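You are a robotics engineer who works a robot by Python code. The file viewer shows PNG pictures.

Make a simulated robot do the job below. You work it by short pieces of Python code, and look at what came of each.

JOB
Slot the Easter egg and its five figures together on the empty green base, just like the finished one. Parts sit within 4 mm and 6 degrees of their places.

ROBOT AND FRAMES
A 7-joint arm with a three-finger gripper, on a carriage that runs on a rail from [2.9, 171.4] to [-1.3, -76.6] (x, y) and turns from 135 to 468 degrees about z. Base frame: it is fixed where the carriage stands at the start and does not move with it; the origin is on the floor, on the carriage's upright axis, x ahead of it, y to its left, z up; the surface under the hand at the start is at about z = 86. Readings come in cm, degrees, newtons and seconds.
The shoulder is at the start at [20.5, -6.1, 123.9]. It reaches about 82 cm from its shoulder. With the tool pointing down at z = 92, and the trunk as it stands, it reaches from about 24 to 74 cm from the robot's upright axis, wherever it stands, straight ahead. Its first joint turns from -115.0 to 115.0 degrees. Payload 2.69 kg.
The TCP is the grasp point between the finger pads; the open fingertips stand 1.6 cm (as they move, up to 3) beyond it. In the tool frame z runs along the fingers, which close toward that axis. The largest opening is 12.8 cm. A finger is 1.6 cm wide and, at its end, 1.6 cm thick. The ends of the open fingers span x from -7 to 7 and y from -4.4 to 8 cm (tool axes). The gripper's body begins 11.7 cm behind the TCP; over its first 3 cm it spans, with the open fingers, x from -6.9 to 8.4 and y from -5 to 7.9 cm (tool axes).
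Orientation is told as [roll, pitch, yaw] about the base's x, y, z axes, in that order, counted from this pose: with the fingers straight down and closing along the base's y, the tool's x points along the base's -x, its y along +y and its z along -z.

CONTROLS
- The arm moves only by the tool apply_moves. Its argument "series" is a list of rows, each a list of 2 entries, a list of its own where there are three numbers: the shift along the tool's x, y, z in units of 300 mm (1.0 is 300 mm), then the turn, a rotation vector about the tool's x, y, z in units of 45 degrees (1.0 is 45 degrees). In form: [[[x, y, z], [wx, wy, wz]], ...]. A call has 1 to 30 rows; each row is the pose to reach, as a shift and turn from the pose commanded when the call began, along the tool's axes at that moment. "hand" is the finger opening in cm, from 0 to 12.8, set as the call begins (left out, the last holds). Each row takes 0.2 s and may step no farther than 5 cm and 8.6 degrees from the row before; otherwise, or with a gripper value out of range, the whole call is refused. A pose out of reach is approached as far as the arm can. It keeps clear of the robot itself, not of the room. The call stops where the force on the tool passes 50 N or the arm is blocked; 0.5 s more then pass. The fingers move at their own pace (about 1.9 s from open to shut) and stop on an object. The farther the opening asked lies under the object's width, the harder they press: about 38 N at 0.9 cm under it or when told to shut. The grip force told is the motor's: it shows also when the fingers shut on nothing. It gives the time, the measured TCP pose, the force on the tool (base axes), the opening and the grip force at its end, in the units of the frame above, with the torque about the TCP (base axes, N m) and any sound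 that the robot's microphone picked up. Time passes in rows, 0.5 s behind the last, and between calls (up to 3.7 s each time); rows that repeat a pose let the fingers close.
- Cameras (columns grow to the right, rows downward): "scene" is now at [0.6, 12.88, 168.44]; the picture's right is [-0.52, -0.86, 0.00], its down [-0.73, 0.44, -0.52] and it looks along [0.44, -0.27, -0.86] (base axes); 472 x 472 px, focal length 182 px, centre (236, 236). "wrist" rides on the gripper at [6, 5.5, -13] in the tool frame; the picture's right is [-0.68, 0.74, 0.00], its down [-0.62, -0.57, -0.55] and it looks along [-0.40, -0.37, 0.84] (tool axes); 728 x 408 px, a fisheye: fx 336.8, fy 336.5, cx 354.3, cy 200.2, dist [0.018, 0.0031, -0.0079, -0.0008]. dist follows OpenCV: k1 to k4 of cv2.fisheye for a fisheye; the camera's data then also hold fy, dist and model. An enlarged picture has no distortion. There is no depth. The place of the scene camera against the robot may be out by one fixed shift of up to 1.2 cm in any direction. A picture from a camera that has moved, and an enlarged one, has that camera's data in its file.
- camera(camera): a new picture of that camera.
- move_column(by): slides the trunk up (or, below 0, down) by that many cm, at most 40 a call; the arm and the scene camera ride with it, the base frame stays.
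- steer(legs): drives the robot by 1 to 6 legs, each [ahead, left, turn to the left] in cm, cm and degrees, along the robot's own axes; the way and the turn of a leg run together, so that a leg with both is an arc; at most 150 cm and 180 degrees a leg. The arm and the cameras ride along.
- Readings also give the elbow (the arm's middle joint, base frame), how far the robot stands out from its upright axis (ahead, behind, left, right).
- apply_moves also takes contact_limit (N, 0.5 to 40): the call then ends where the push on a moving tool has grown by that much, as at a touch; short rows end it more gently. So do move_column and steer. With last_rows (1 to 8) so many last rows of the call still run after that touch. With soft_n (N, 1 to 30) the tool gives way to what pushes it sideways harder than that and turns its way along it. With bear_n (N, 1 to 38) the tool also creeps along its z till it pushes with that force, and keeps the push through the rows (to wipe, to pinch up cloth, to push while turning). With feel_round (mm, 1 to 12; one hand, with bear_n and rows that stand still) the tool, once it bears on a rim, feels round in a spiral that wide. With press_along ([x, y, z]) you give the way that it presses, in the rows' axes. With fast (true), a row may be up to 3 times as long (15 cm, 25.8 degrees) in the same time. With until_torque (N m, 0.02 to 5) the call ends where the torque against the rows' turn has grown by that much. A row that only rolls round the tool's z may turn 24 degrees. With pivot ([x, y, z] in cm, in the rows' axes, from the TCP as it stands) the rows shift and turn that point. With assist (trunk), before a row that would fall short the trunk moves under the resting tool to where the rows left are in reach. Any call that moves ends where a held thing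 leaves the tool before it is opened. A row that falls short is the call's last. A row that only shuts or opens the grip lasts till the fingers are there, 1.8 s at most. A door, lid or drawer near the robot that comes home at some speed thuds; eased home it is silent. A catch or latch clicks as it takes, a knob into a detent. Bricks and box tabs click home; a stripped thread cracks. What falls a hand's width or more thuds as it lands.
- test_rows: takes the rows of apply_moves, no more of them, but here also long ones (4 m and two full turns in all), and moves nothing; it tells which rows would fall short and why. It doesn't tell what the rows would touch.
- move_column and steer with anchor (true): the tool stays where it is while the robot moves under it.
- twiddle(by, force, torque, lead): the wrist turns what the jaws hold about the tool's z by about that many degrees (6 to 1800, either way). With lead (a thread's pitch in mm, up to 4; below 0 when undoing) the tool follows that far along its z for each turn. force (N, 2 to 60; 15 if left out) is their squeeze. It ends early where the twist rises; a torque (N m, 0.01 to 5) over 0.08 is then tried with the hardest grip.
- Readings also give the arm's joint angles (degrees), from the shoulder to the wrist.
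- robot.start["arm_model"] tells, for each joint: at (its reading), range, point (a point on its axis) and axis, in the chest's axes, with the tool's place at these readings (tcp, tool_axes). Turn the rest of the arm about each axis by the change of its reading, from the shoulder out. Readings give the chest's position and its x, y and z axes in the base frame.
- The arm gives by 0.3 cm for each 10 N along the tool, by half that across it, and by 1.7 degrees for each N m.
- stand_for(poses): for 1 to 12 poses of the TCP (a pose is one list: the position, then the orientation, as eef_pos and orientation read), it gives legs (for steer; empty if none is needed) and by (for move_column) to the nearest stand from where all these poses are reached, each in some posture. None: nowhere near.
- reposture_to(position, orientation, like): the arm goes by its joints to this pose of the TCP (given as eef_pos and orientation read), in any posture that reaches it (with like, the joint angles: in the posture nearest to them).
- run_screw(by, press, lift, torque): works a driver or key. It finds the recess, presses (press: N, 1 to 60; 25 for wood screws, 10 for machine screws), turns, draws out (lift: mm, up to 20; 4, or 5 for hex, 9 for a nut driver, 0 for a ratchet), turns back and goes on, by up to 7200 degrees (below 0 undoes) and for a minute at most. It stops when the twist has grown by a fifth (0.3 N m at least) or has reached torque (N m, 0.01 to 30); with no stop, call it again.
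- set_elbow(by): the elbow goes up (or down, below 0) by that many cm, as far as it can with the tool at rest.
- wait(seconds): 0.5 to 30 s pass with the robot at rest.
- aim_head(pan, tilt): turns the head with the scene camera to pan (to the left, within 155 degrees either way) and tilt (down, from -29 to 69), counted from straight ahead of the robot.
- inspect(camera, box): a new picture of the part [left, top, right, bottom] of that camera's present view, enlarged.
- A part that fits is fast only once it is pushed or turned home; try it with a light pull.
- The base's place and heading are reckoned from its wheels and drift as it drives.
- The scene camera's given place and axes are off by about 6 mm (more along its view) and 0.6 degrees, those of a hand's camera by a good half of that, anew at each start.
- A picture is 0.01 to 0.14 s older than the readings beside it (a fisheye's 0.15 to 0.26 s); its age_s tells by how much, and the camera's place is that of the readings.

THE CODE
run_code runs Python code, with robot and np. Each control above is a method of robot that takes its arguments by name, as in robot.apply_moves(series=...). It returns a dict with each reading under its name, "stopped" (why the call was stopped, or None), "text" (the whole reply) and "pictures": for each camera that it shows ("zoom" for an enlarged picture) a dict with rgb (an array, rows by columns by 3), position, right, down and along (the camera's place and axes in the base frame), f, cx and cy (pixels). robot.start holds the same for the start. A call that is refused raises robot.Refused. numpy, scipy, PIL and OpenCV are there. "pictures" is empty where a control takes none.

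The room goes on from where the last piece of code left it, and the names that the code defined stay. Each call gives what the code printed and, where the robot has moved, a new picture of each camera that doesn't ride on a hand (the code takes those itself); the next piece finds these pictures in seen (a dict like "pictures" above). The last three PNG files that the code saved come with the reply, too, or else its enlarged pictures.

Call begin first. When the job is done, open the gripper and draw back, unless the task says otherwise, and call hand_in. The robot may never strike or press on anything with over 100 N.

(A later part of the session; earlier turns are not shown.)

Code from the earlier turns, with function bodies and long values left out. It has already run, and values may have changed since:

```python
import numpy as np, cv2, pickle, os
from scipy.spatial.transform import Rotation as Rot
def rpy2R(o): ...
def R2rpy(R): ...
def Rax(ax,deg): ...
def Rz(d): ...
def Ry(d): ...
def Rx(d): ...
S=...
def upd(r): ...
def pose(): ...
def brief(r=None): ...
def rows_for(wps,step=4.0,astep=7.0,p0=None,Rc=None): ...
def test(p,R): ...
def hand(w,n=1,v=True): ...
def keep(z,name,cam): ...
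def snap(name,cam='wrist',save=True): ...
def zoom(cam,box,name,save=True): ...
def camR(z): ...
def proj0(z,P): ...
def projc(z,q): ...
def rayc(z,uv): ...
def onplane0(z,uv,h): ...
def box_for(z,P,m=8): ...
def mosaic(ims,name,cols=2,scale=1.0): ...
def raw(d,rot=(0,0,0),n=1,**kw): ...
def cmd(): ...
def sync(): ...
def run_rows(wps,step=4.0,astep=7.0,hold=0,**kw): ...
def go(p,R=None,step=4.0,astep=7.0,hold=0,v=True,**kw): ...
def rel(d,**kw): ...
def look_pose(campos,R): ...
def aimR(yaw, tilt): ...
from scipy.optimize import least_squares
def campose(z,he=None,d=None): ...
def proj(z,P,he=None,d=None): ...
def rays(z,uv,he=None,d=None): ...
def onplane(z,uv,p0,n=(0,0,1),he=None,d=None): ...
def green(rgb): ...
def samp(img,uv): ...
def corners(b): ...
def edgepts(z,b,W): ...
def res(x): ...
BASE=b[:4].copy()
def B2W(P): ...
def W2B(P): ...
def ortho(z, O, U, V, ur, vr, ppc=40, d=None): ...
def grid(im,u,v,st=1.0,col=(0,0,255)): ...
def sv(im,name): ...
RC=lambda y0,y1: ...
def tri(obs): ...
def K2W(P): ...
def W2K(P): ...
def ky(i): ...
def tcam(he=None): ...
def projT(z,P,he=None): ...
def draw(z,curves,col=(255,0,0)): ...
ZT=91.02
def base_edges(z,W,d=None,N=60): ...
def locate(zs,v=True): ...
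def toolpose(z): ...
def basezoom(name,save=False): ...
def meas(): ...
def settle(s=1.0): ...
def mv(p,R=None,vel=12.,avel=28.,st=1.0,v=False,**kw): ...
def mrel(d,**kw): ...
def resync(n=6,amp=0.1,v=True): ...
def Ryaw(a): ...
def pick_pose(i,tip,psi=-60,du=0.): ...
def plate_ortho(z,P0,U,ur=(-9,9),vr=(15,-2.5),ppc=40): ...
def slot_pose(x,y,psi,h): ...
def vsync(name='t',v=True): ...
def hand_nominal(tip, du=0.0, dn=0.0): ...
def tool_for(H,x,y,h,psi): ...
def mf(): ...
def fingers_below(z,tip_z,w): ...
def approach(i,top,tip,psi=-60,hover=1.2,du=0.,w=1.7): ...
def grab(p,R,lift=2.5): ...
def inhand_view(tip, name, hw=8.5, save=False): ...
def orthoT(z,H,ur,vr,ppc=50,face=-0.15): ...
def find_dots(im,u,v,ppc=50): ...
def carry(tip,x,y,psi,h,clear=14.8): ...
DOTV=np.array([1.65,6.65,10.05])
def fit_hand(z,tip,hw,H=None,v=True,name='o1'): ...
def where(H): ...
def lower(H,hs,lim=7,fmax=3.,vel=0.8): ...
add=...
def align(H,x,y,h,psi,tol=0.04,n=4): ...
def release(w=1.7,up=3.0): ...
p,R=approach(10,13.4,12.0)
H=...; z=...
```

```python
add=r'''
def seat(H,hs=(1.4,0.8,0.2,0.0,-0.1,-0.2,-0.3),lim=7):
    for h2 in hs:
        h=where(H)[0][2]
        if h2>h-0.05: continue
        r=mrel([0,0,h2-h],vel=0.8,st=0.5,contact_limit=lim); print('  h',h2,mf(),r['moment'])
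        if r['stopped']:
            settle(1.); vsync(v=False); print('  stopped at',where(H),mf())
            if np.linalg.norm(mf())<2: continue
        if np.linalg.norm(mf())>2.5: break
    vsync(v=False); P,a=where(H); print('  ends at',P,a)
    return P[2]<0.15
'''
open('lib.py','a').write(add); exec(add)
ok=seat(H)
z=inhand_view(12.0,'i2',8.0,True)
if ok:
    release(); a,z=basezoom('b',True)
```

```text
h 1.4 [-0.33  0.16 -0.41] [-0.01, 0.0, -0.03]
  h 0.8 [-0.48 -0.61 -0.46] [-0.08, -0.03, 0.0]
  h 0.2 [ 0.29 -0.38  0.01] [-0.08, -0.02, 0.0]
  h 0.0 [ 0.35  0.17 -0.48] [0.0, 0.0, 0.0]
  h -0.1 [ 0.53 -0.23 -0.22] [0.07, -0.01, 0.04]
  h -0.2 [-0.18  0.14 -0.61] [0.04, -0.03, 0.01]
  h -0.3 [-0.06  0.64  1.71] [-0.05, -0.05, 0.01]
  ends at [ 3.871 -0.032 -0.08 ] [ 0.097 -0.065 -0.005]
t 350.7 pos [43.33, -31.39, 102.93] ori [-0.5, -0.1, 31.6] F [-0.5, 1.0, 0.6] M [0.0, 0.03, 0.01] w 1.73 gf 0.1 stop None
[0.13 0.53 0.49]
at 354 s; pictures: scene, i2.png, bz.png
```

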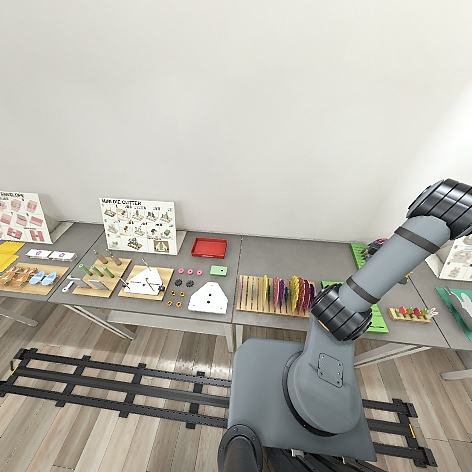

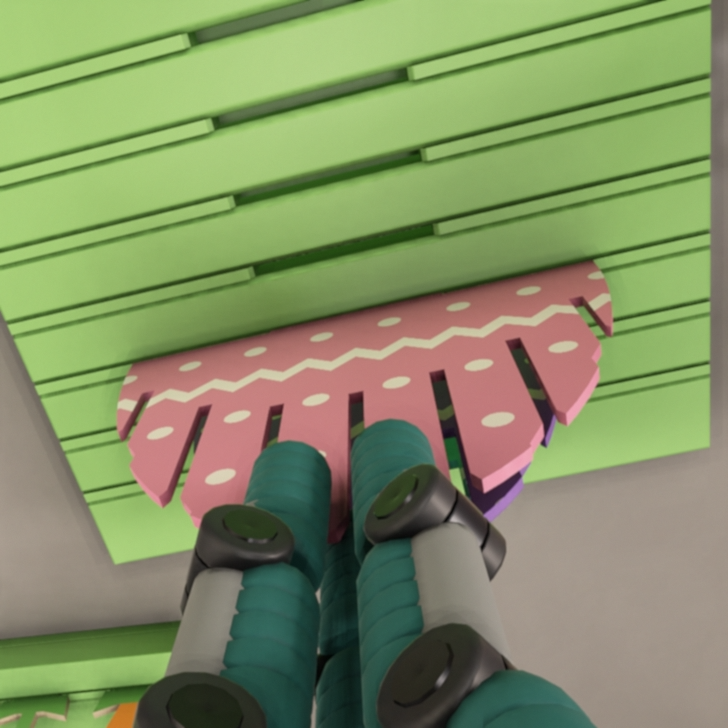

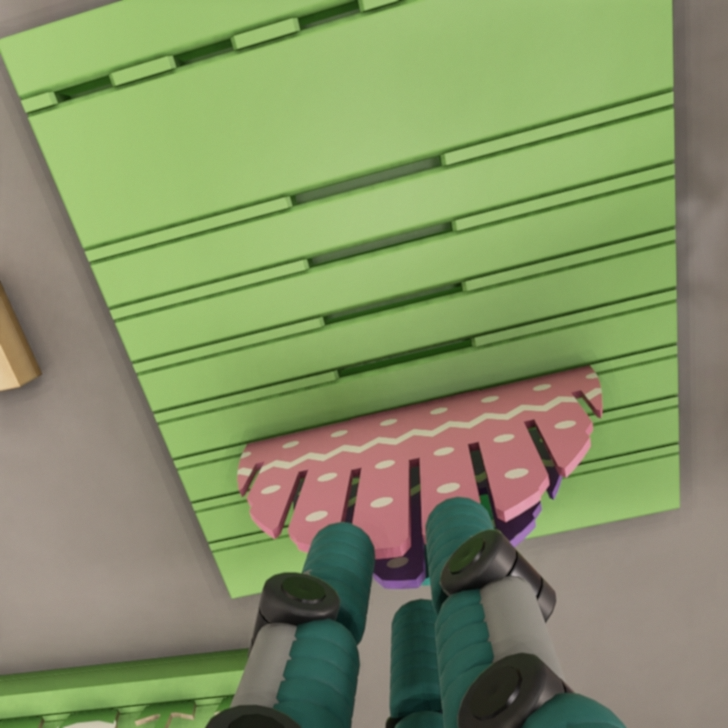

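```python
p,R=approach(11,7.9,6.3)
```

```text
resync [-0.107 -0.102 -0.021] [ 0.   -0.   -0.33] sd [0.056 0.093 0.081]
t 375.5 pos [41.11, 14.69, 100.23] ori [0.0, -0.1, -60.7] F [0.6, 0.1, 0.3] M [-0.03, -0.01, 0.0] w 1.73 gf 0.0 stop None
[-52.8, 47.9, 27.2, 137.7, -4.5, 17.5, 61.3]
at 376 s; pictures: scene, o1.png
```

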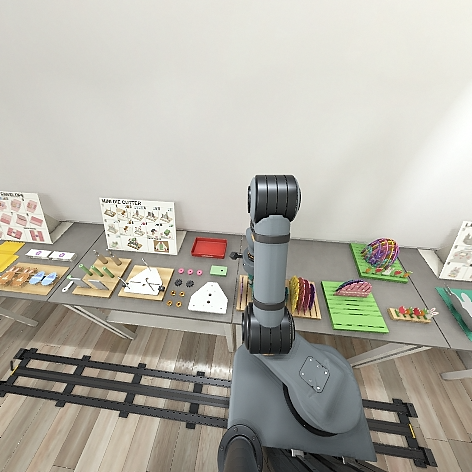

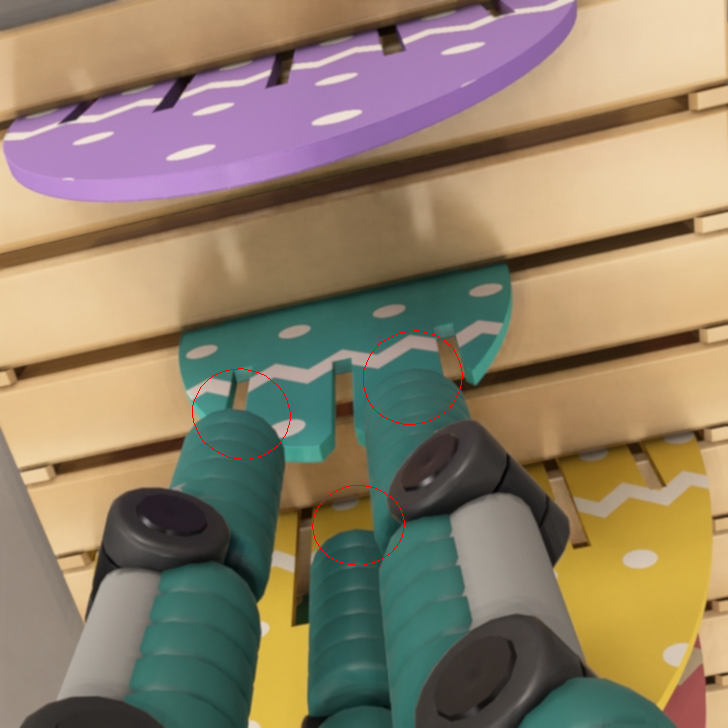

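```python
add=r'''
def align(H,x,y,h,psi,tol=0.06,n=4):
    for k in range(n+1):
        vsync(v=False); P,a=where(H); print('  at',P,'tilt',a)
        e=np.array([x,y,h])-P
        if np.abs(e[:2]).max()<tol and np.abs(a).max()<0.45 and abs(e[2])<0.2: return True
        if k==n: break
        if np.abs(a).max()>0.3 and k<2: p,R=tool_for(H,x,y,h,psi)
        else: p,R=cmd()[0]+Rz(BASE[3])@e*(1 if k==0 else 0.6),cmd()[1]
        mv(p+[0,0,0.4],R,vel=1.5,avel=3,st=0); mv(p,R,vel=1.)
    return np.abs(np.array([x,y])-P[:2]).max()<0.1
def bring(tip,hw,x,psi,h_hi=15):
    carry(tip,x,0,psi,h_hi)
    z=inhand_view(tip,'i',hw+0.6)
    H=fit_hand(z,tip,hw)
    vsync(); mv(*tool_for(H,x,0,h_hi-0.5,psi),vel=3,st=0)
    r=mv(*tool_for(H,x,0,2.2,psi),vel=2.5,contact_limit=4)
    if r['stopped']: return H,False
    ok=align(H,x,0,2.2,psi); print(ok,S['last']['joint angles'])
    z=inhand_view(tip,'i2',hw+0.6,True)
    return H,ok
'''
open('lib.py','a').write(add); exec(add)
if grab(p,R):
    H,ok=bring(6.3,3.8,-4.5,-150)
```

```text
t 379.3 pos [41.13, 14.81, 97.33] ori [0.0, -0.1, -60.7] F [0.2, 0.4, -0.5] M [0.02, -0.01, -0.01] w 1.73 gf 0.0 stop None
t 380.9 pos [41.14, 14.8, 97.33] ori [0.0, -0.2, -60.7] F [-0.9, -1.0, 0.7] M [-0.05, 0.0, -0.05] w 0.72 gf 37.8 stop None
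[ 0.03 -0.37  0.08]
t 384.2 pos [41.2, 14.6, 99.84] ori [0.0, 0.0, -60.8] F [-0.1, -0.5, -0.2] M [0.02, 0.02, 0.04] w 0.72 gf 37.7 stop None
[0.12 0.48 0.24]
t 396.8 pos [35.72, -31.53, 112.2] ori [0.0, 0.0, -148.0] F [0.2, 0.4, -0.1] M [-0.02, 0.02, 0.04] w 0.72 gf 37.9 stop None
in hand: dots 4 cost 0.4 [-0.056  0.005 -0.094  0.287  0.046  0.072] foot shift [-0.062  0.04  -0.094]
locate [ 86   4 108  44] mad 0.008 [ 0.086 -0.048 -0.095 -0.017 -0.049  0.044]
vis err [ 0.215 -0.179 -0.151] [-0.09   0.027  0.291]
  at [-4.457 -0.001  2.334] tilt [-0.196  0.121 -0.147]
True [-4.2, 71.4, 38.0, 112.2, -8.1, 34.3, 72.0]
at 406 s; pictures: scene, o1.png, i2.png
```

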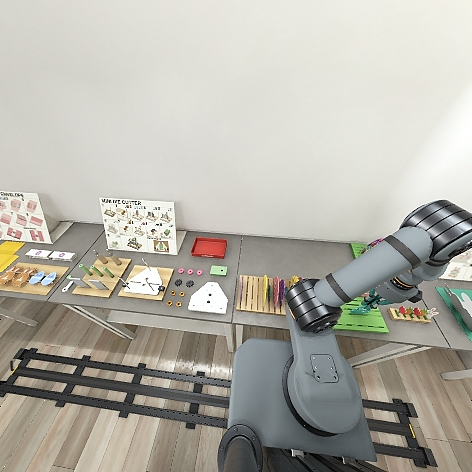

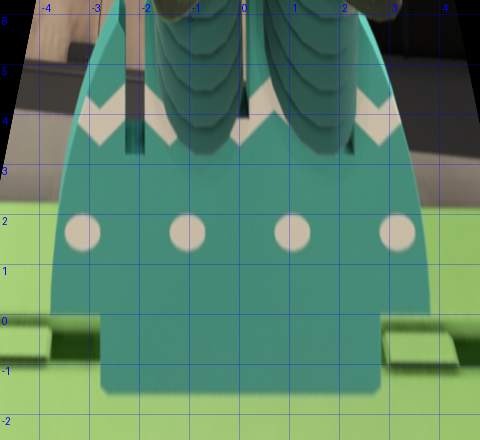

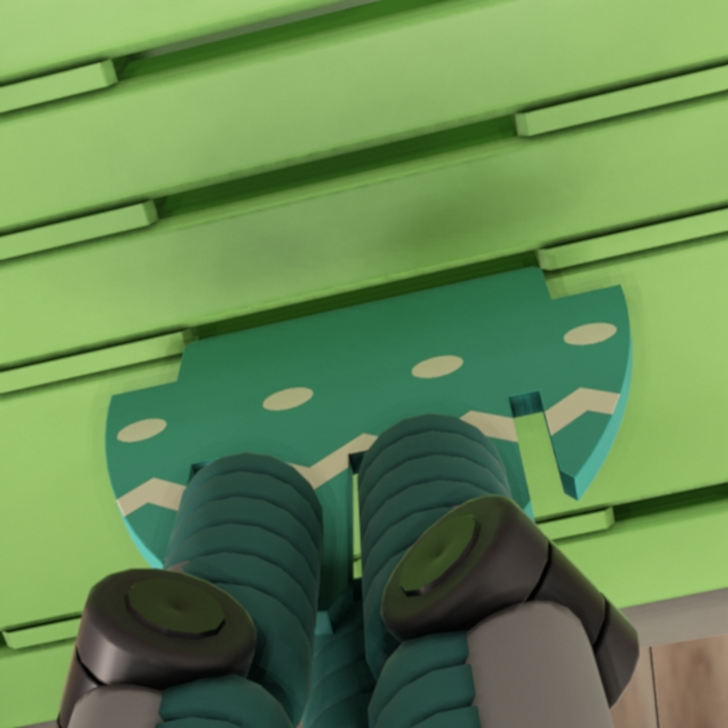

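```python
ok=seat(H)
z=inhand_view(6.3,'i2',4.5,True)
if ok:
    release(); a,z=basezoom('b',True)
    p,R=approach(6,11.6,10.0)
```

```text
h 1.4 [-0.02 -0.1  -0.04] [0.0, 0.01, -0.01]
  h 0.8 [ 0.1  -0.24 -0.09] [0.01, 0.01, -0.03]
  h 0.2 [-0.58 -0.2   0.21] [-0.02, 0.05, 0.0]
  h 0.0 [-0.19 -0.1   0.18] [-0.02, 0.04, 0.0]
  h -0.1 [-0.06 -0.08  0.33] [0.0, 0.05, -0.03]
  h -0.2 [-0.56 -0.55  3.08] [-0.02, 0.02, 0.05]
  ends at [-4.517  0.    -0.057] [-0.167  0.229 -0.141]
t 418.1 pos [35.36, -31.19, 97.2] ori [0.1, 0.4, -148.7] F [-0.1, 0.3, 0.4] M [-0.01, 0.01, 0.0] w 1.71 gf 0.0 stop None
[ 0.09 -0.49  0.53]
resync [0.092 0.055 0.015] [0.14  0.193 0.07 ] sd [0.021 0.06  0.049]
t 440.9 pos [40.85, 1.58, 103.82] ori [0.4, -0.1, -61.1] F [-0.5, 1.2, 1.2] M [-0.01, -0.01, -0.01] w 1.71 gf 0.1 stop None
[-43.5, 65.3, 18.8, 137.7, -6.0, 27.0, 31.6]
at 441 s; pictures: scene, i2.png, bz.png, o1.png
```

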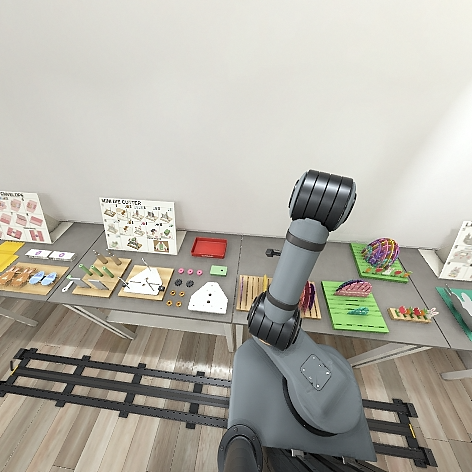

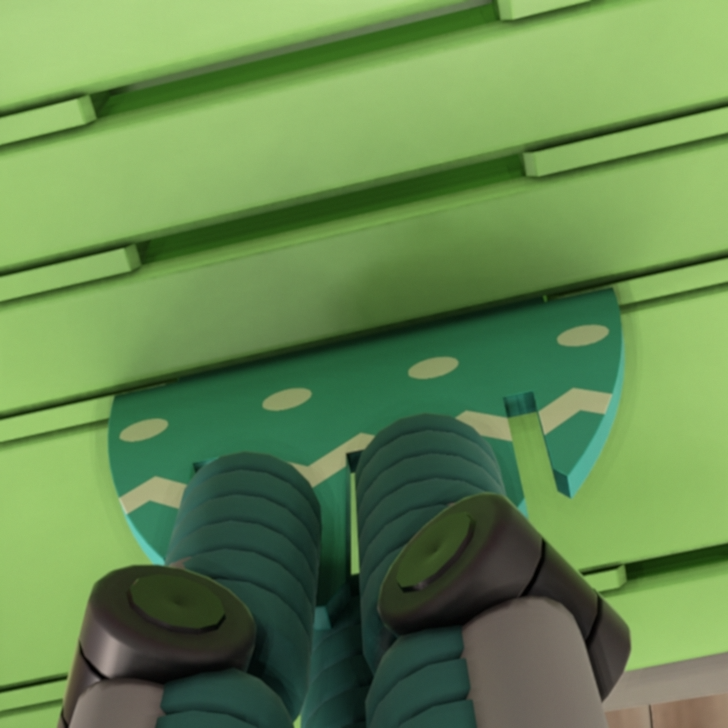

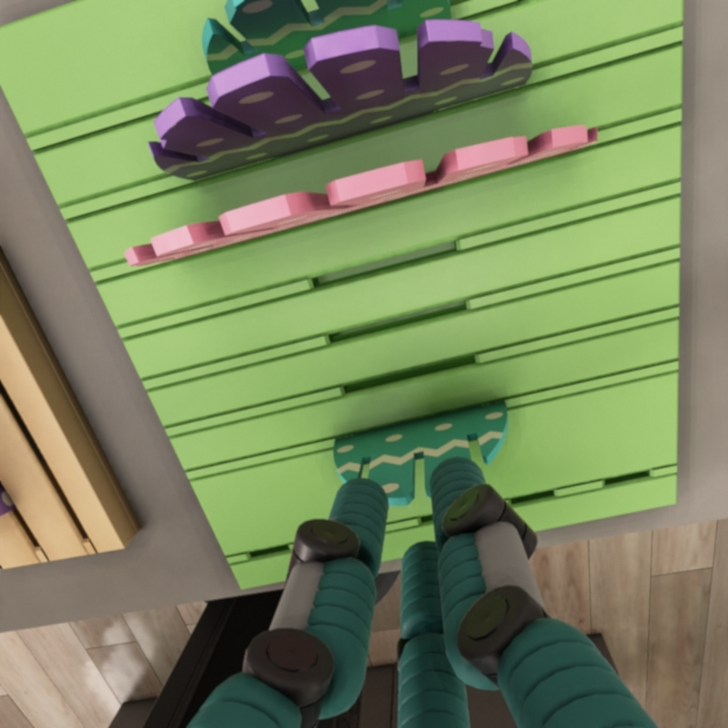

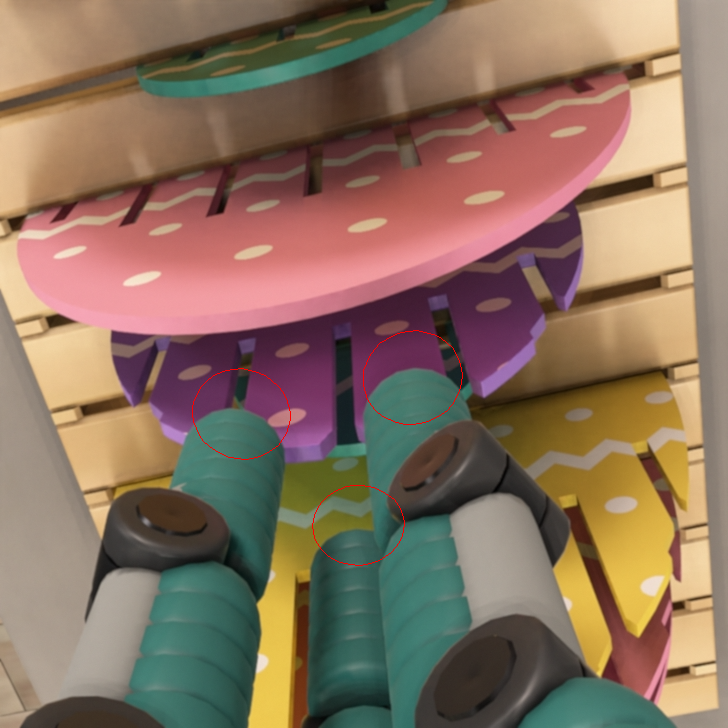

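```python
if grab(p,R):
    H,ok=bring(10.0,5.8,-2.4,-150)
```

```text
t 444.5 pos [40.94, 1.7, 101.16] ori [0.4, -0.1, -61.1] F [0.6, 0.3, 0.5] M [0.01, 0.04, 0.02] w 1.71 gf 0.0 stop None
t 446.1 pos [40.93, 1.7, 101.15] ori [0.4, -0.1, -61.1] F [-0.3, -0.1, -0.4] M [-0.02, -0.02, -0.01] w 0.7 gf 37.7 stop None
[ 0.06 -0.02 -0.19]
t 449.4 pos [40.87, 1.58, 103.38] ori [0.4, -0.1, -61.1] F [0.5, 0.4, -0.2] M [-0.03, 0.04, 0.01] w 0.7 gf 38.2 stop None
[ 0.39 -0.08 -0.67]
t 459.8 pos [37.42, -31.4, 115.99] ori [0.2, 0.2, -148.3] F [0.4, 0.5, -0.7] M [0.01, -0.02, -0.01] w 0.7 gf 38.1 stop None
in hand: dots 10 cost 3.6 [-0.085  0.062 -0.145 -0.341 -0.361  0.005] foot shift [-0.018 -0.001 -0.145]
locate [94 18 98 15] mad 0.006 [-0.071 -0.044 -0.04  -0.048  0.011  0.015]
vis err [-0.196 -0.144 -0.018] [-0.06  -0.286  0.13 ]
  at [-2.45   0.073  2.195] tilt [-0.111 -0.229 -0.201]
  at [-2.389 -0.055  2.255] tilt [-0.122 -0.309 -0.207]
True [-13.5, 78.2, 37.7, 100.2, -13.3, 49.1, 71.4]
at 472 s; pictures: scene, o1.png, i2.png
```

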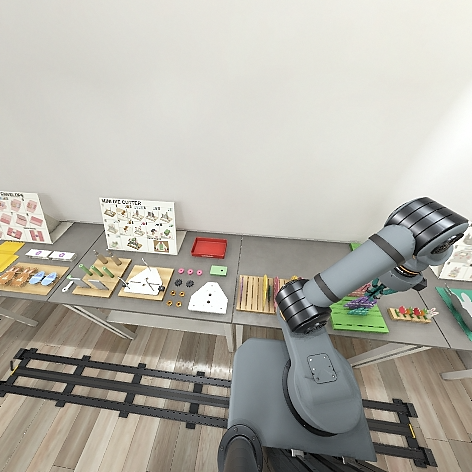

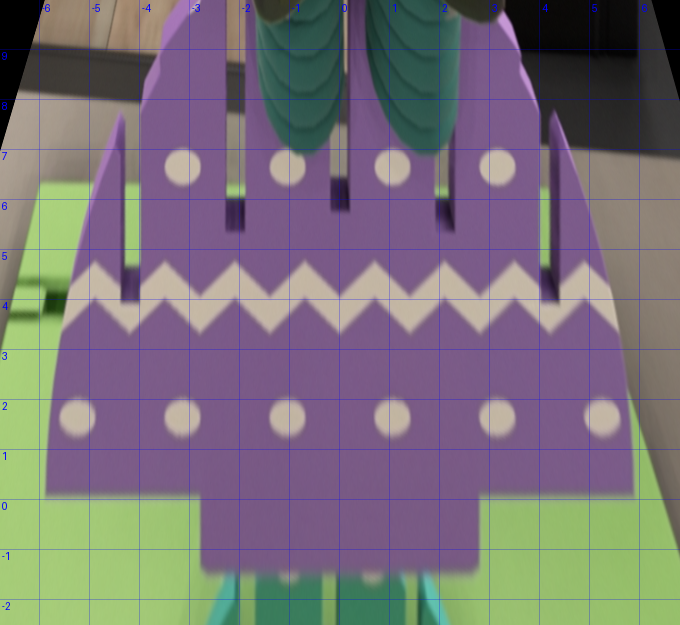

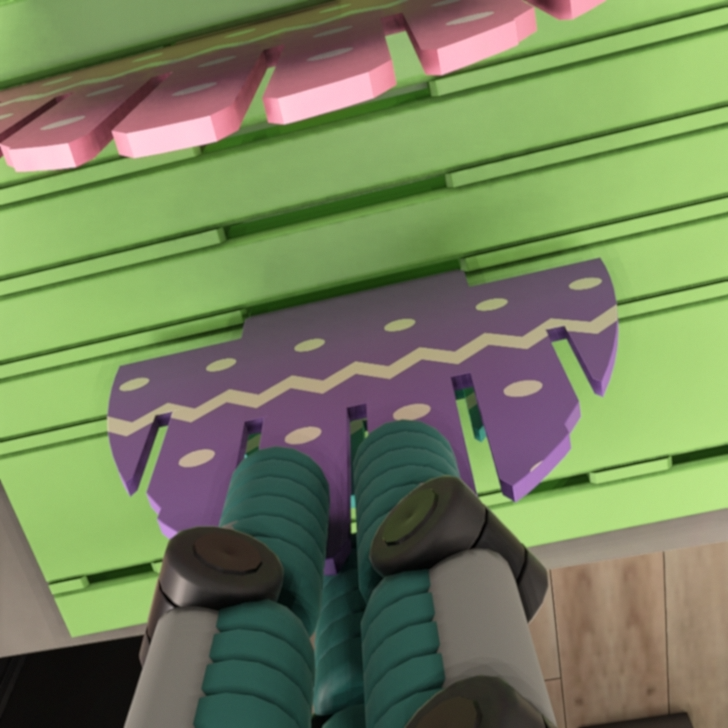

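```python
ok=seat(H)
z=inhand_view(10.0,'i2',6.5,True)
if ok:
    release(); a,z=basezoom('b',True)
    p,R=approach(3,13.4,12.0)
```

```text
h 1.4 [-0.05 -0.19  0.37] [0.0, 0.01, 0.0]
  h 0.8 [-0.02 -0.35 -0.15] [-0.04, 0.06, 0.0]
  h 0.2 [-0.16 -0.12 -0.39] [-0.02, 0.03, 0.02]
  h 0.0 [-0.77  0.4   0.13] [0.03, 0.02, -0.04]
  h -0.1 [0.03 0.96 2.33] [-0.03, 0.02, -0.01]
  ends at [-2.371 -0.034 -0.075] [-0.089 -0.162 -0.188]
t 482.1 pos [37.7, -31.37, 101.09] ori [0.1, -0.3, -148.6] F [-0.4, -0.1, 0.6] M [0.02, -0.02, 0.01] w 1.73 gf 0.1 stop None
[-0.05  0.46  0.81]
resync [-0.044  0.045  0.11 ] [-0.174 -0.098  0.07 ] sd [0.058 0.052 0.043]
t 503.3 pos [40.89, -6.09, 105.73] ori [0.3, 0.3, -60.7] F [0.1, 0.8, -0.1] M [0.0, -0.02, -0.02] w 1.73 gf 0.1 stop None
[-40.1, 75.9, 19.7, 129.0, -8.6, 36.5, 14.9]
at 503 s; pictures: scene, i2.png, bz.png, o1.png
```

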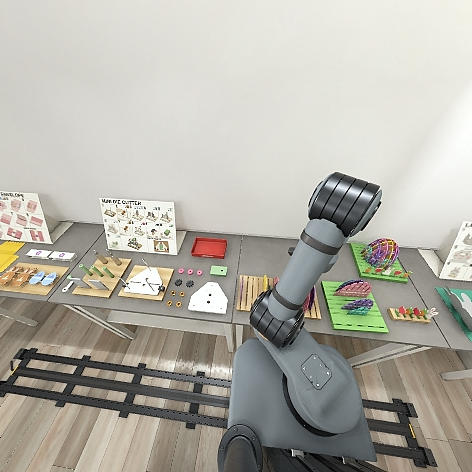

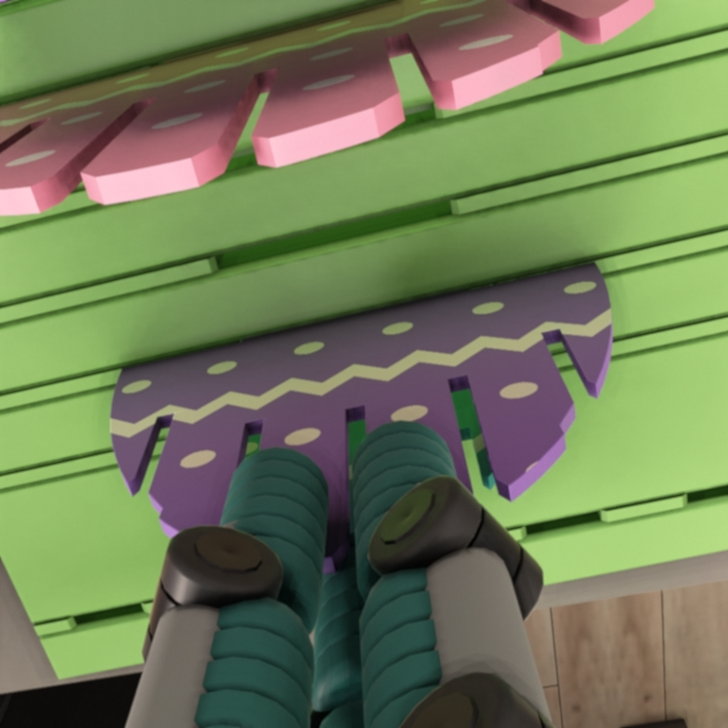

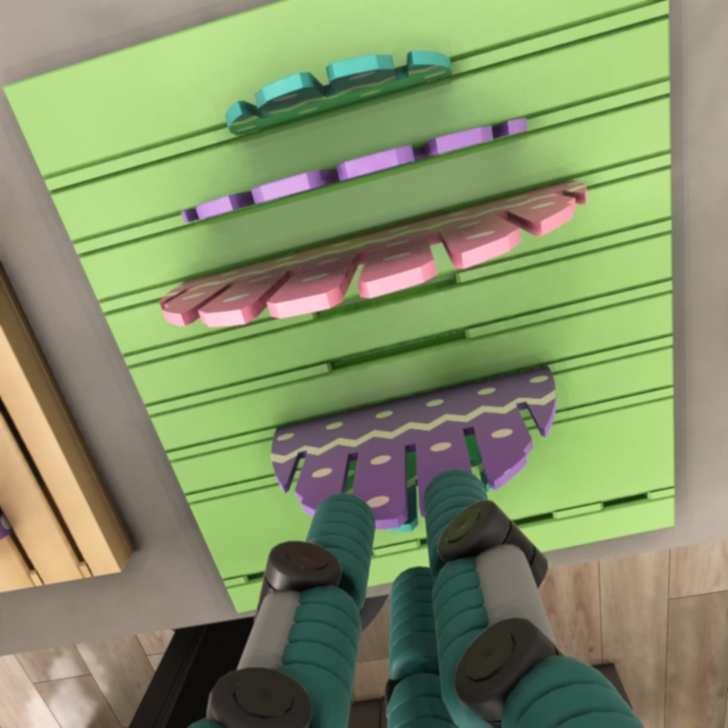

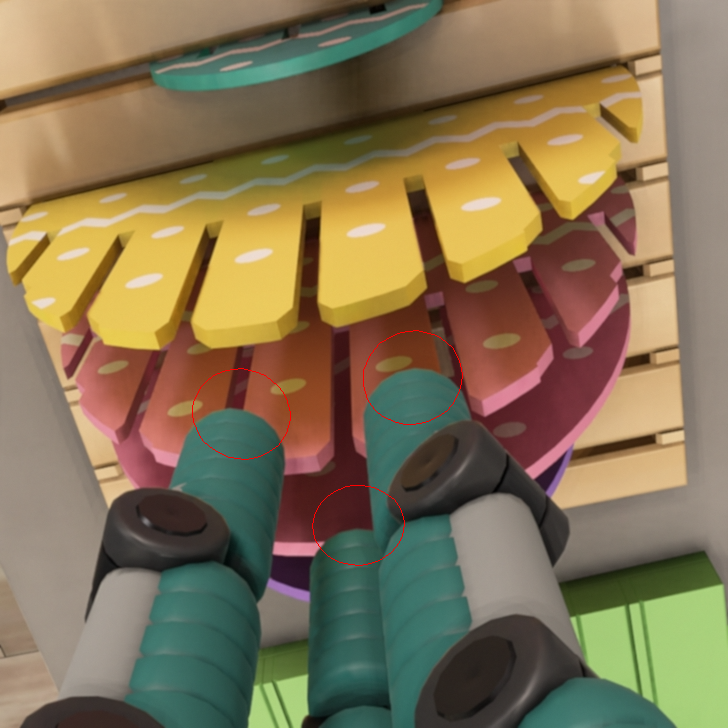

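```python
if grab(p,R):
    H,ok=bring(12.0,7.5,-0.3,-150,16)
```

```text
t 506.8 pos [40.87, -6.24, 103.09] ori [0.3, 0.3, -60.7] F [1.0, 0.2, -1.4] M [0.0, 0.01, -0.01] w 1.73 gf 0.1 stop None
t 508.4 pos [40.87, -6.25, 103.08] ori [0.2, 0.2, -60.7] F [0.1, -0.5, 0.7] M [-0.08, 0.01, -0.03] w 0.72 gf 37.9 stop None
[-0.21 -0.36 -0.13]
t 511.8 pos [40.83, -6.14, 105.46] ori [0.3, 0.3, -60.7] F [-0.7, 0.6, 0.3] M [0.01, -0.01, -0.01] w 0.67 gf 37.5 stop None
[ 0.1   0.02 -0.34]
t 521.6 pos [39.92, -31.57, 118.82] ori [-0.4, 0.2, -147.8] F [1.0, 0.6, 0.3] M [0.01, 0.04, 0.01] w 0.67 gf 38.0 stop None
in hand: dots 14 cost 2.0 [ 0.017  0.069 -0.086 -0.546 -0.133  0.038] foot shift [ 0.047 -0.052 -0.086]
locate [71 36 84  7] mad 0.007 [ 0.138 -0.004 -0.174 -0.009 -0.055 -0.059]
vis err [ 0.244 -0.277 -0.157] [0.402 0.025 0.475]
  at [-0.352  0.084  2.16 ] tilt [-0.146  0.127  0.049]
  at [-0.234 -0.067  2.266] tilt [-0.121  0.111  0.059]
  at [-0.319 -0.028  2.18 ] tilt [-0.121  0.108  0.052]
True [-17.5, 79.6, 38.7, 92.5, -15.8, 57.0, 71.5]
at 538 s; pictures: scene, o1.png, i2.png
```

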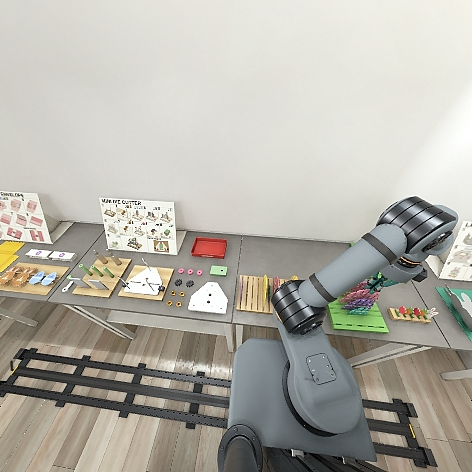

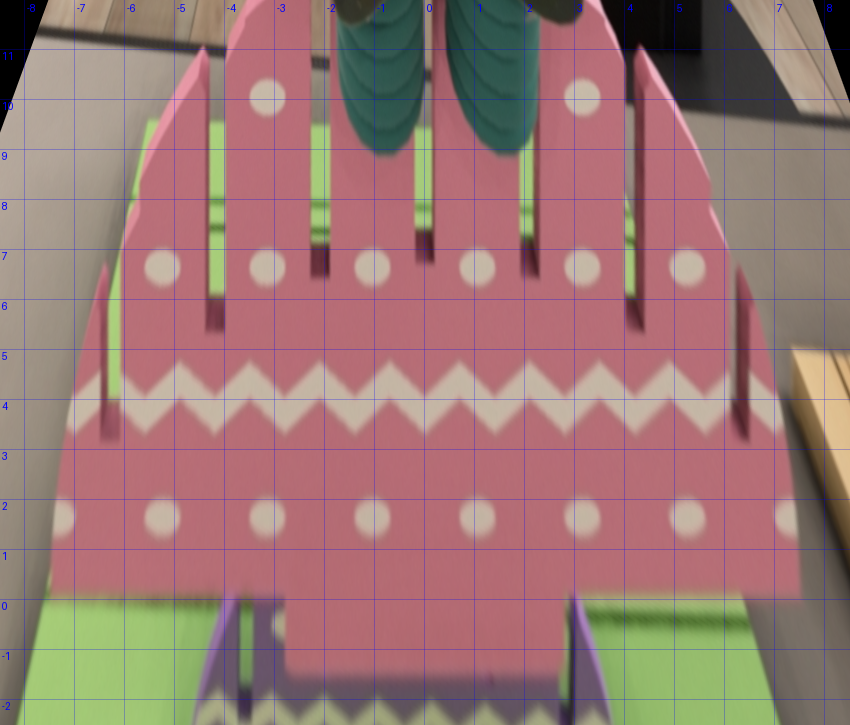

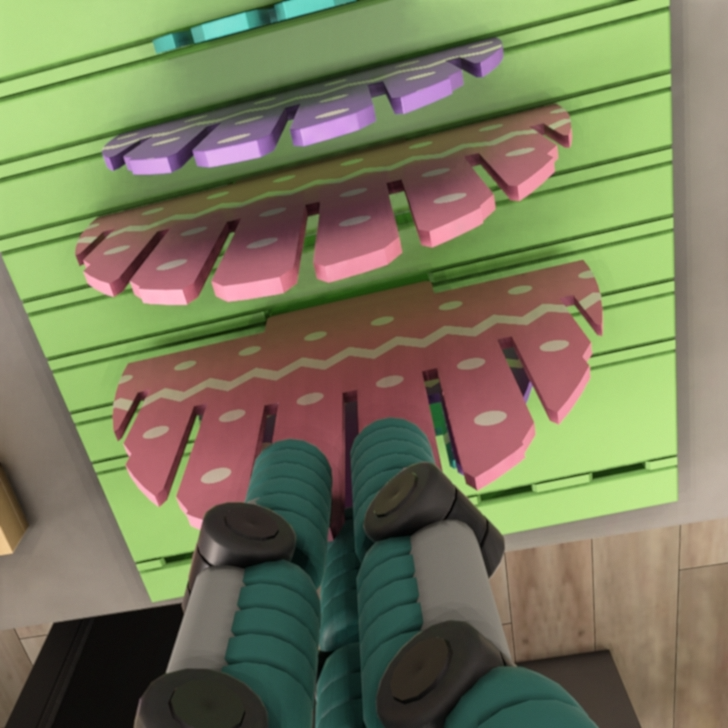

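```python
ok=seat(H)
if ok:
    release(up=4)
    c=B2W([1.8,0,0]); R=Ryaw(-45+BASE[3]); p=look_pose([c[0],c[1]+5,0],R); p[2]=ZT+16.5
    mv(p,R); hand(9,n=2)
    a,z=basezoom('top0',True); locate([a,z])
    HT={0:7.9,1:11.6,2:13.4,3:13.9}
    def lower_top(k):
        x=1.8+2.1*k; hw={0:7.8,1:7.5,2:5.85,3:3.8}[abs(k)]; h=HT[3-abs(k)]
        y=np.linspace(-1.8,1.8,2)
        return B2W(np.c_[y*0+x,y,y*0+h-0.25])
    sv(draw(z,[proj(z,lower_top(k)) for k in range(-3,4)]),'o1')
```

```text
h 1.4 [-0.09  0.28 -0.57] [0.04, 0.0, -0.02]
  h 0.8 [-0.25  0.04 -0.52] [-0.01, -0.02, -0.01]
  h 0.2 [ 0.45 -0.01 -0.11] [0.03, 0.0, 0.02]
  h 0.0 [ 0.06 -0.01 -0.61] [0.01, -0.02, -0.04]
  h -0.1 [-0.08  0.   -0.42] [0.03, 0.01, -0.05]
  h -0.2 [-0.02 -0.13  1.36] [-0.01, -0.01, 0.0]
  h -0.3 [-0.14  0.45  5.12] [0.05, 0.02, 0.0]
  ends at [-0.311 -0.003 -0.078] [-0.154  0.059  0.049]
t 549.8 pos [39.7, -31.18, 103.1] ori [-0.1, -0.5, -148.4] F [0.7, 0.2, 0.7] M [0.02, 0.0, 0.02] w 1.66 gf 0.0 stop None
[0.19 0.14 0.  ]
t 561.8 pos [42.11, -34.31, 107.3] ori [-0.3, 0.1, -43.9] F [0.3, -0.7, 0.5] M [-0.01, 0.01, 0.01] w 9.01 gf 0.0 stop None
locate [102  72   0  84] mad 0.010 [-0.012  0.152 -0.066  0.021 -0.055  0.004]
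at 562 s; pictures: scene, top0z.png, o1.png
```

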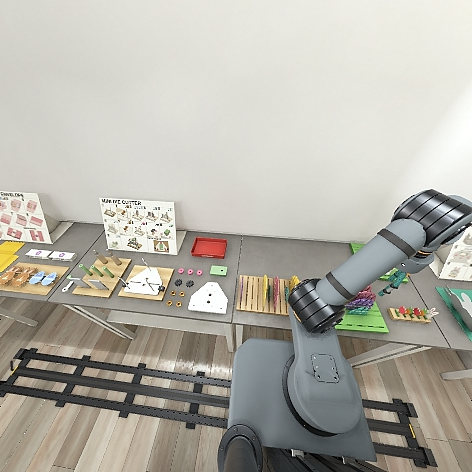

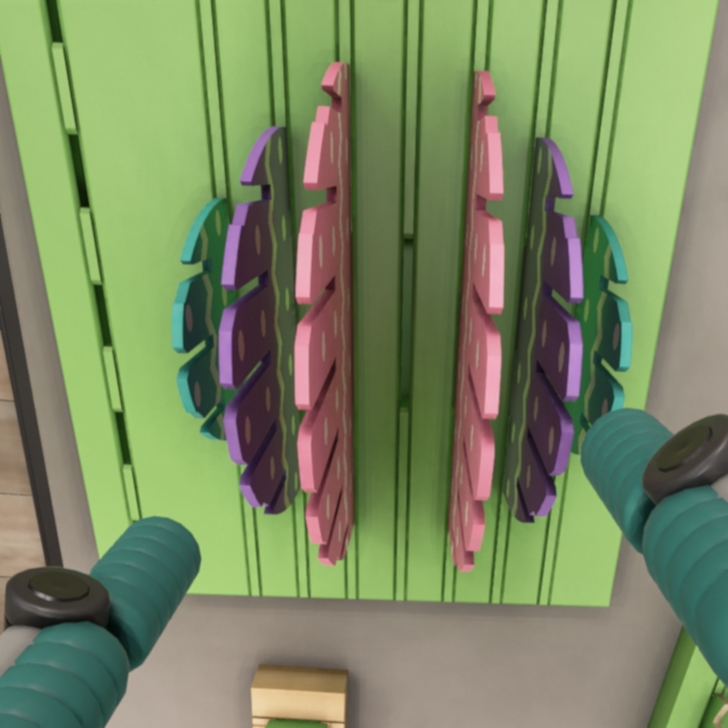

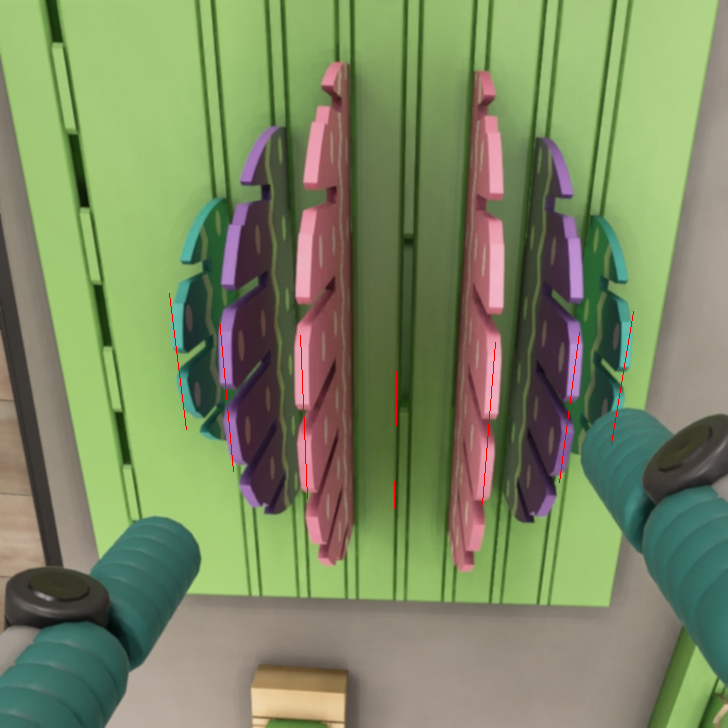

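```python
p,R=approach(4,13.9,12.6)
```

```text
resync [-0.009  0.05   0.08 ] [-0.229  0.101 -0.03 ] sd [0.054 0.096 0.031]
t 577.6 pos [40.79, -3.54, 106.04] ori [0.0, 0.2, -60.9] F [-0.5, 0.2, 0.5] M [0.0, 0.03, -0.01] w 1.65 gf 0.1 stop None
[-45.0, 77.0, 19.1, 129.0, -9.2, 37.3, 18.8]
at 578 s; pictures: scene, o1.png
```

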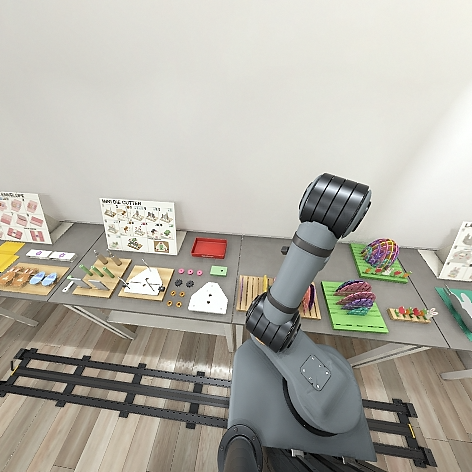

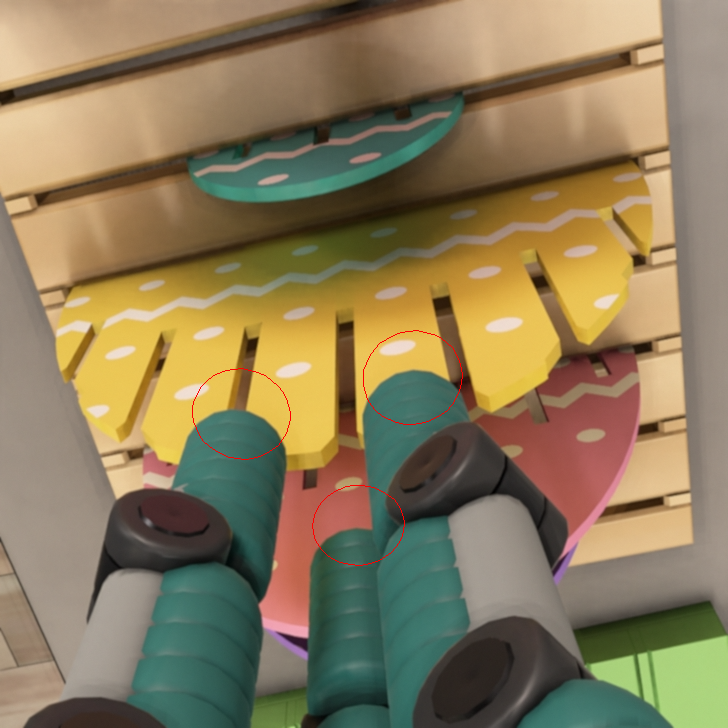

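```python
if grab(p,R):
    H,ok=bring(12.6,7.8,1.8,-150,16.5)
```

```text
t 580.9 pos [40.84, -3.65, 103.55] ori [0.0, 0.2, -60.9] F [0.0, 1.0, -0.5] M [0.01, 0.01, -0.02] w 1.65 gf 0.0 stop None
t 582.5 pos [40.84, -3.67, 103.54] ori [0.0, 0.1, -60.9] F [-0.4, -0.4, -0.8] M [-0.06, -0.01, -0.03] w 0.8 gf 37.8 stop None
[ 0.06 -0.13  0.01]
t 586.0 pos [40.86, -3.63, 106.05] ori [0.0, 0.2, -60.9] F [-0.2, -0.6, -0.6] M [0.02, -0.01, 0.02] w 0.68 gf 37.7 stop None
[-0.02 -0.26 -0.23]
t 595.8 pos [41.53, -31.42, 119.87] ori [0.0, 0.3, -148.5] F [0.3, -0.5, -1.1] M [-0.01, 0.02, -0.04] w 0.8 gf 37.7 stop None
in hand: dots 16 cost 2.2 [-0.097  0.066 -0.085 -0.358 -0.111  0.031] foot shift [-0.071 -0.017 -0.085]
locate [69 69 73  8] mad 0.007 [ 0.066  0.048 -0.016  0.024 -0.037  0.011]
vis err [-0.171 -0.155 -0.294] [ 0.152 -0.25  -0.058]
  at [1.829 0.002 2.268] tilt [-0.12  -0.253 -0.045]
True [-21.3, 81.3, 42.2, 84.7, -17.1, 62.5, 71.8]
at 607 s; pictures: scene, o1.png, i2.png
```

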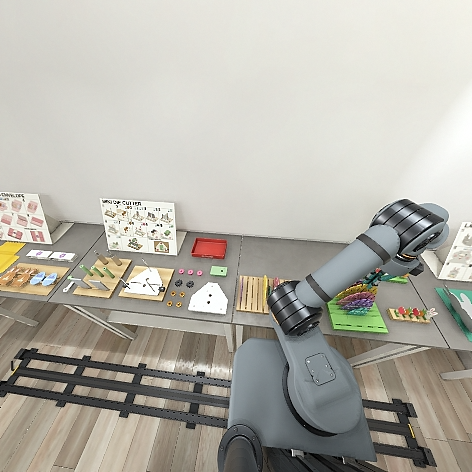

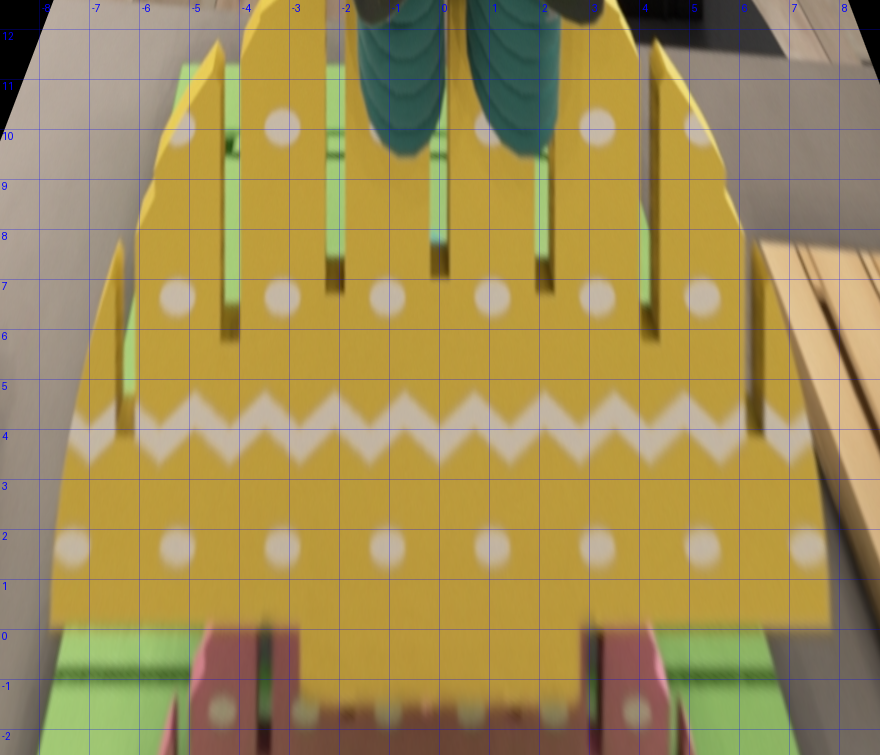

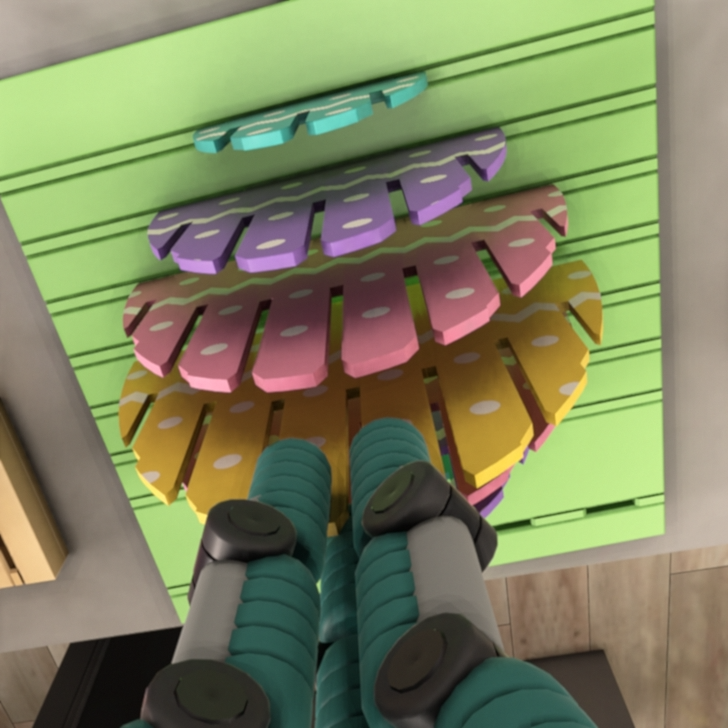

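```python
ok=seat(H,hs=(1.4,1.0,0.6,0.2,0.0,-0.1,-0.2,-0.3),lim=5)
z=inhand_view(12.6,'i2',8.4,True)
if ok:
    hand(1.18,n=4); print(mf())
    r=mrel([0,0,1.6],vel=1.,contact_limit=4,st=0.5,v=True)
    mrel([0,0,3],vel=2.5); a,z=basezoom('b',True)
```

```text
h 1.4 [-0.25 -0.17 -0.25] [0.0, 0.02, 0.02]
  h 1.0 [-0.2  -0.87 -0.21] [-0.09, 0.04, 0.01]
  h 0.6 [ 0.15 -0.18 -0.31] [-0.03, 0.04, 0.0]
  h 0.2 [-0.05 -0.26 -0.14] [-0.05, 0.01, -0.01]
  h 0.0 [-0.22 -0.1  -0.71] [0.03, 0.01, 0.0]
  h -0.1 [-0.02  0.17  1.48] [-0.1, 0.03, -0.02]
  h -0.2 [-0.03  0.54  1.54] [-0.07, 0.02, -0.02]
  h -0.3 [0.27 0.54 4.9 ] [-0.13, 0.02, 0.01]
  ends at [ 1.795  0.02  -0.076] [-0.134 -0.027 -0.053]
t 620.1 pos [41.74, -31.1, 103.77] ori [-0.2, -0.3, -148.5] F [-0.1, -0.1, 0.8] M [-0.04, -0.02, -0.03] w 1.21 gf 0.0 stop None
[0.13 0.06 0.12]
t 623.5 pos [41.74, -31.1, 105.02] ori [-0.2, -0.3, -148.5] F [0.6, -0.4, -0.2] M [0.01, 0.01, 0.0] w 1.21 gf 0.1 stop None
at 627 s; pictures: scene, i2.png, bz.png
```

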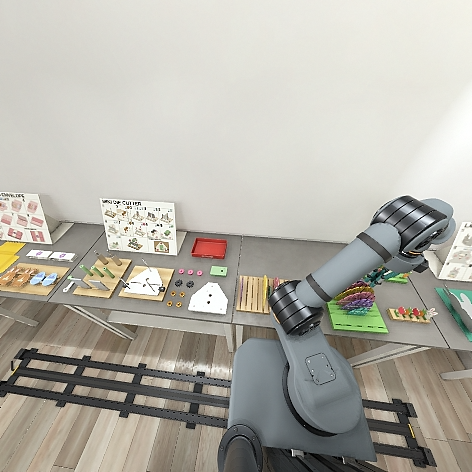

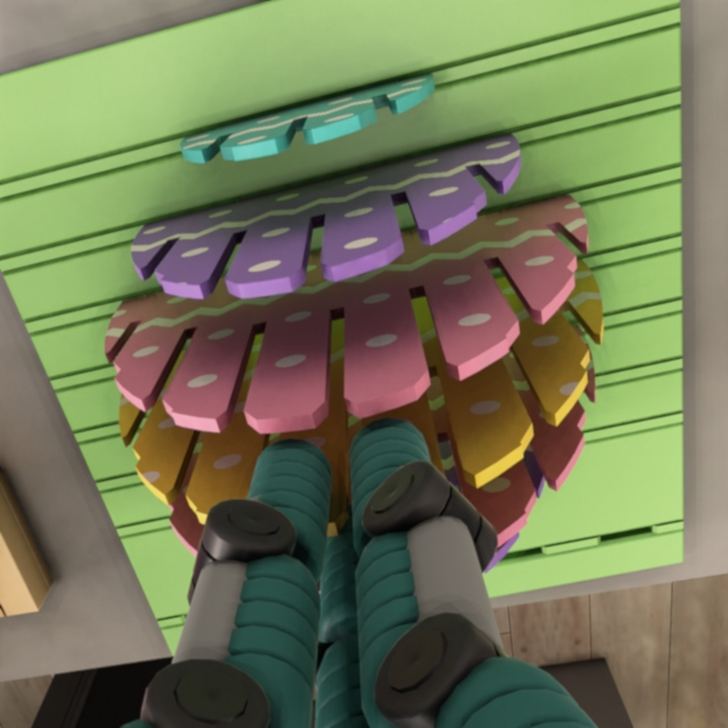

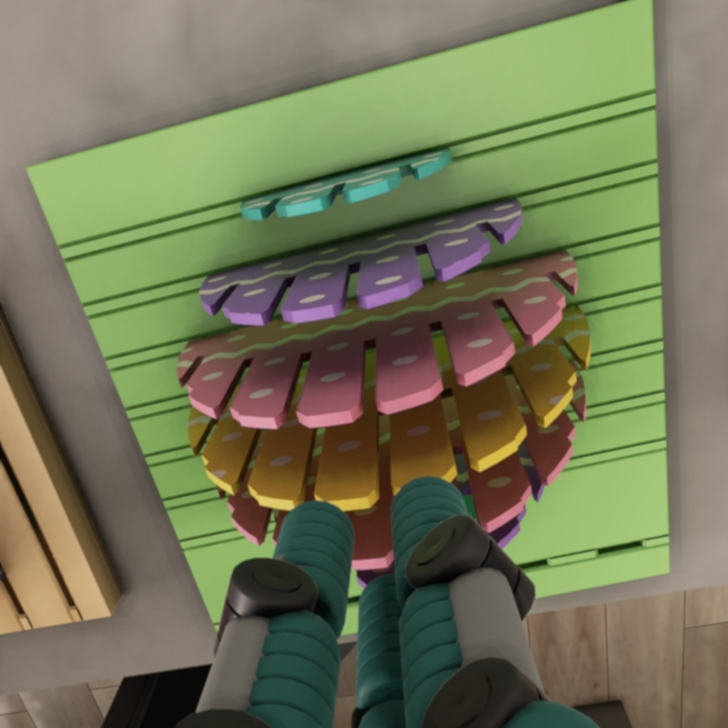

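```python
p,R=approach(9,12.3,12.6-1.65)
```

```text
resync [-0.119  0.046  0.019] [ 0.185 -0.126 -0.08 ] sd [0.061 0.08  0.05 ]
t 644.3 pos [41.09, 9.38, 104.64] ori [-0.1, -0.3, -60.9] F [-0.8, 0.7, -1.0] M [0.0, -0.04, -0.01] w 1.69 gf 0.0 stop None
[-69.4, 79.3, 24.8, 125.3, -9.3, 34.5, 42.6]
at 644 s; pictures: scene, o1.png
```

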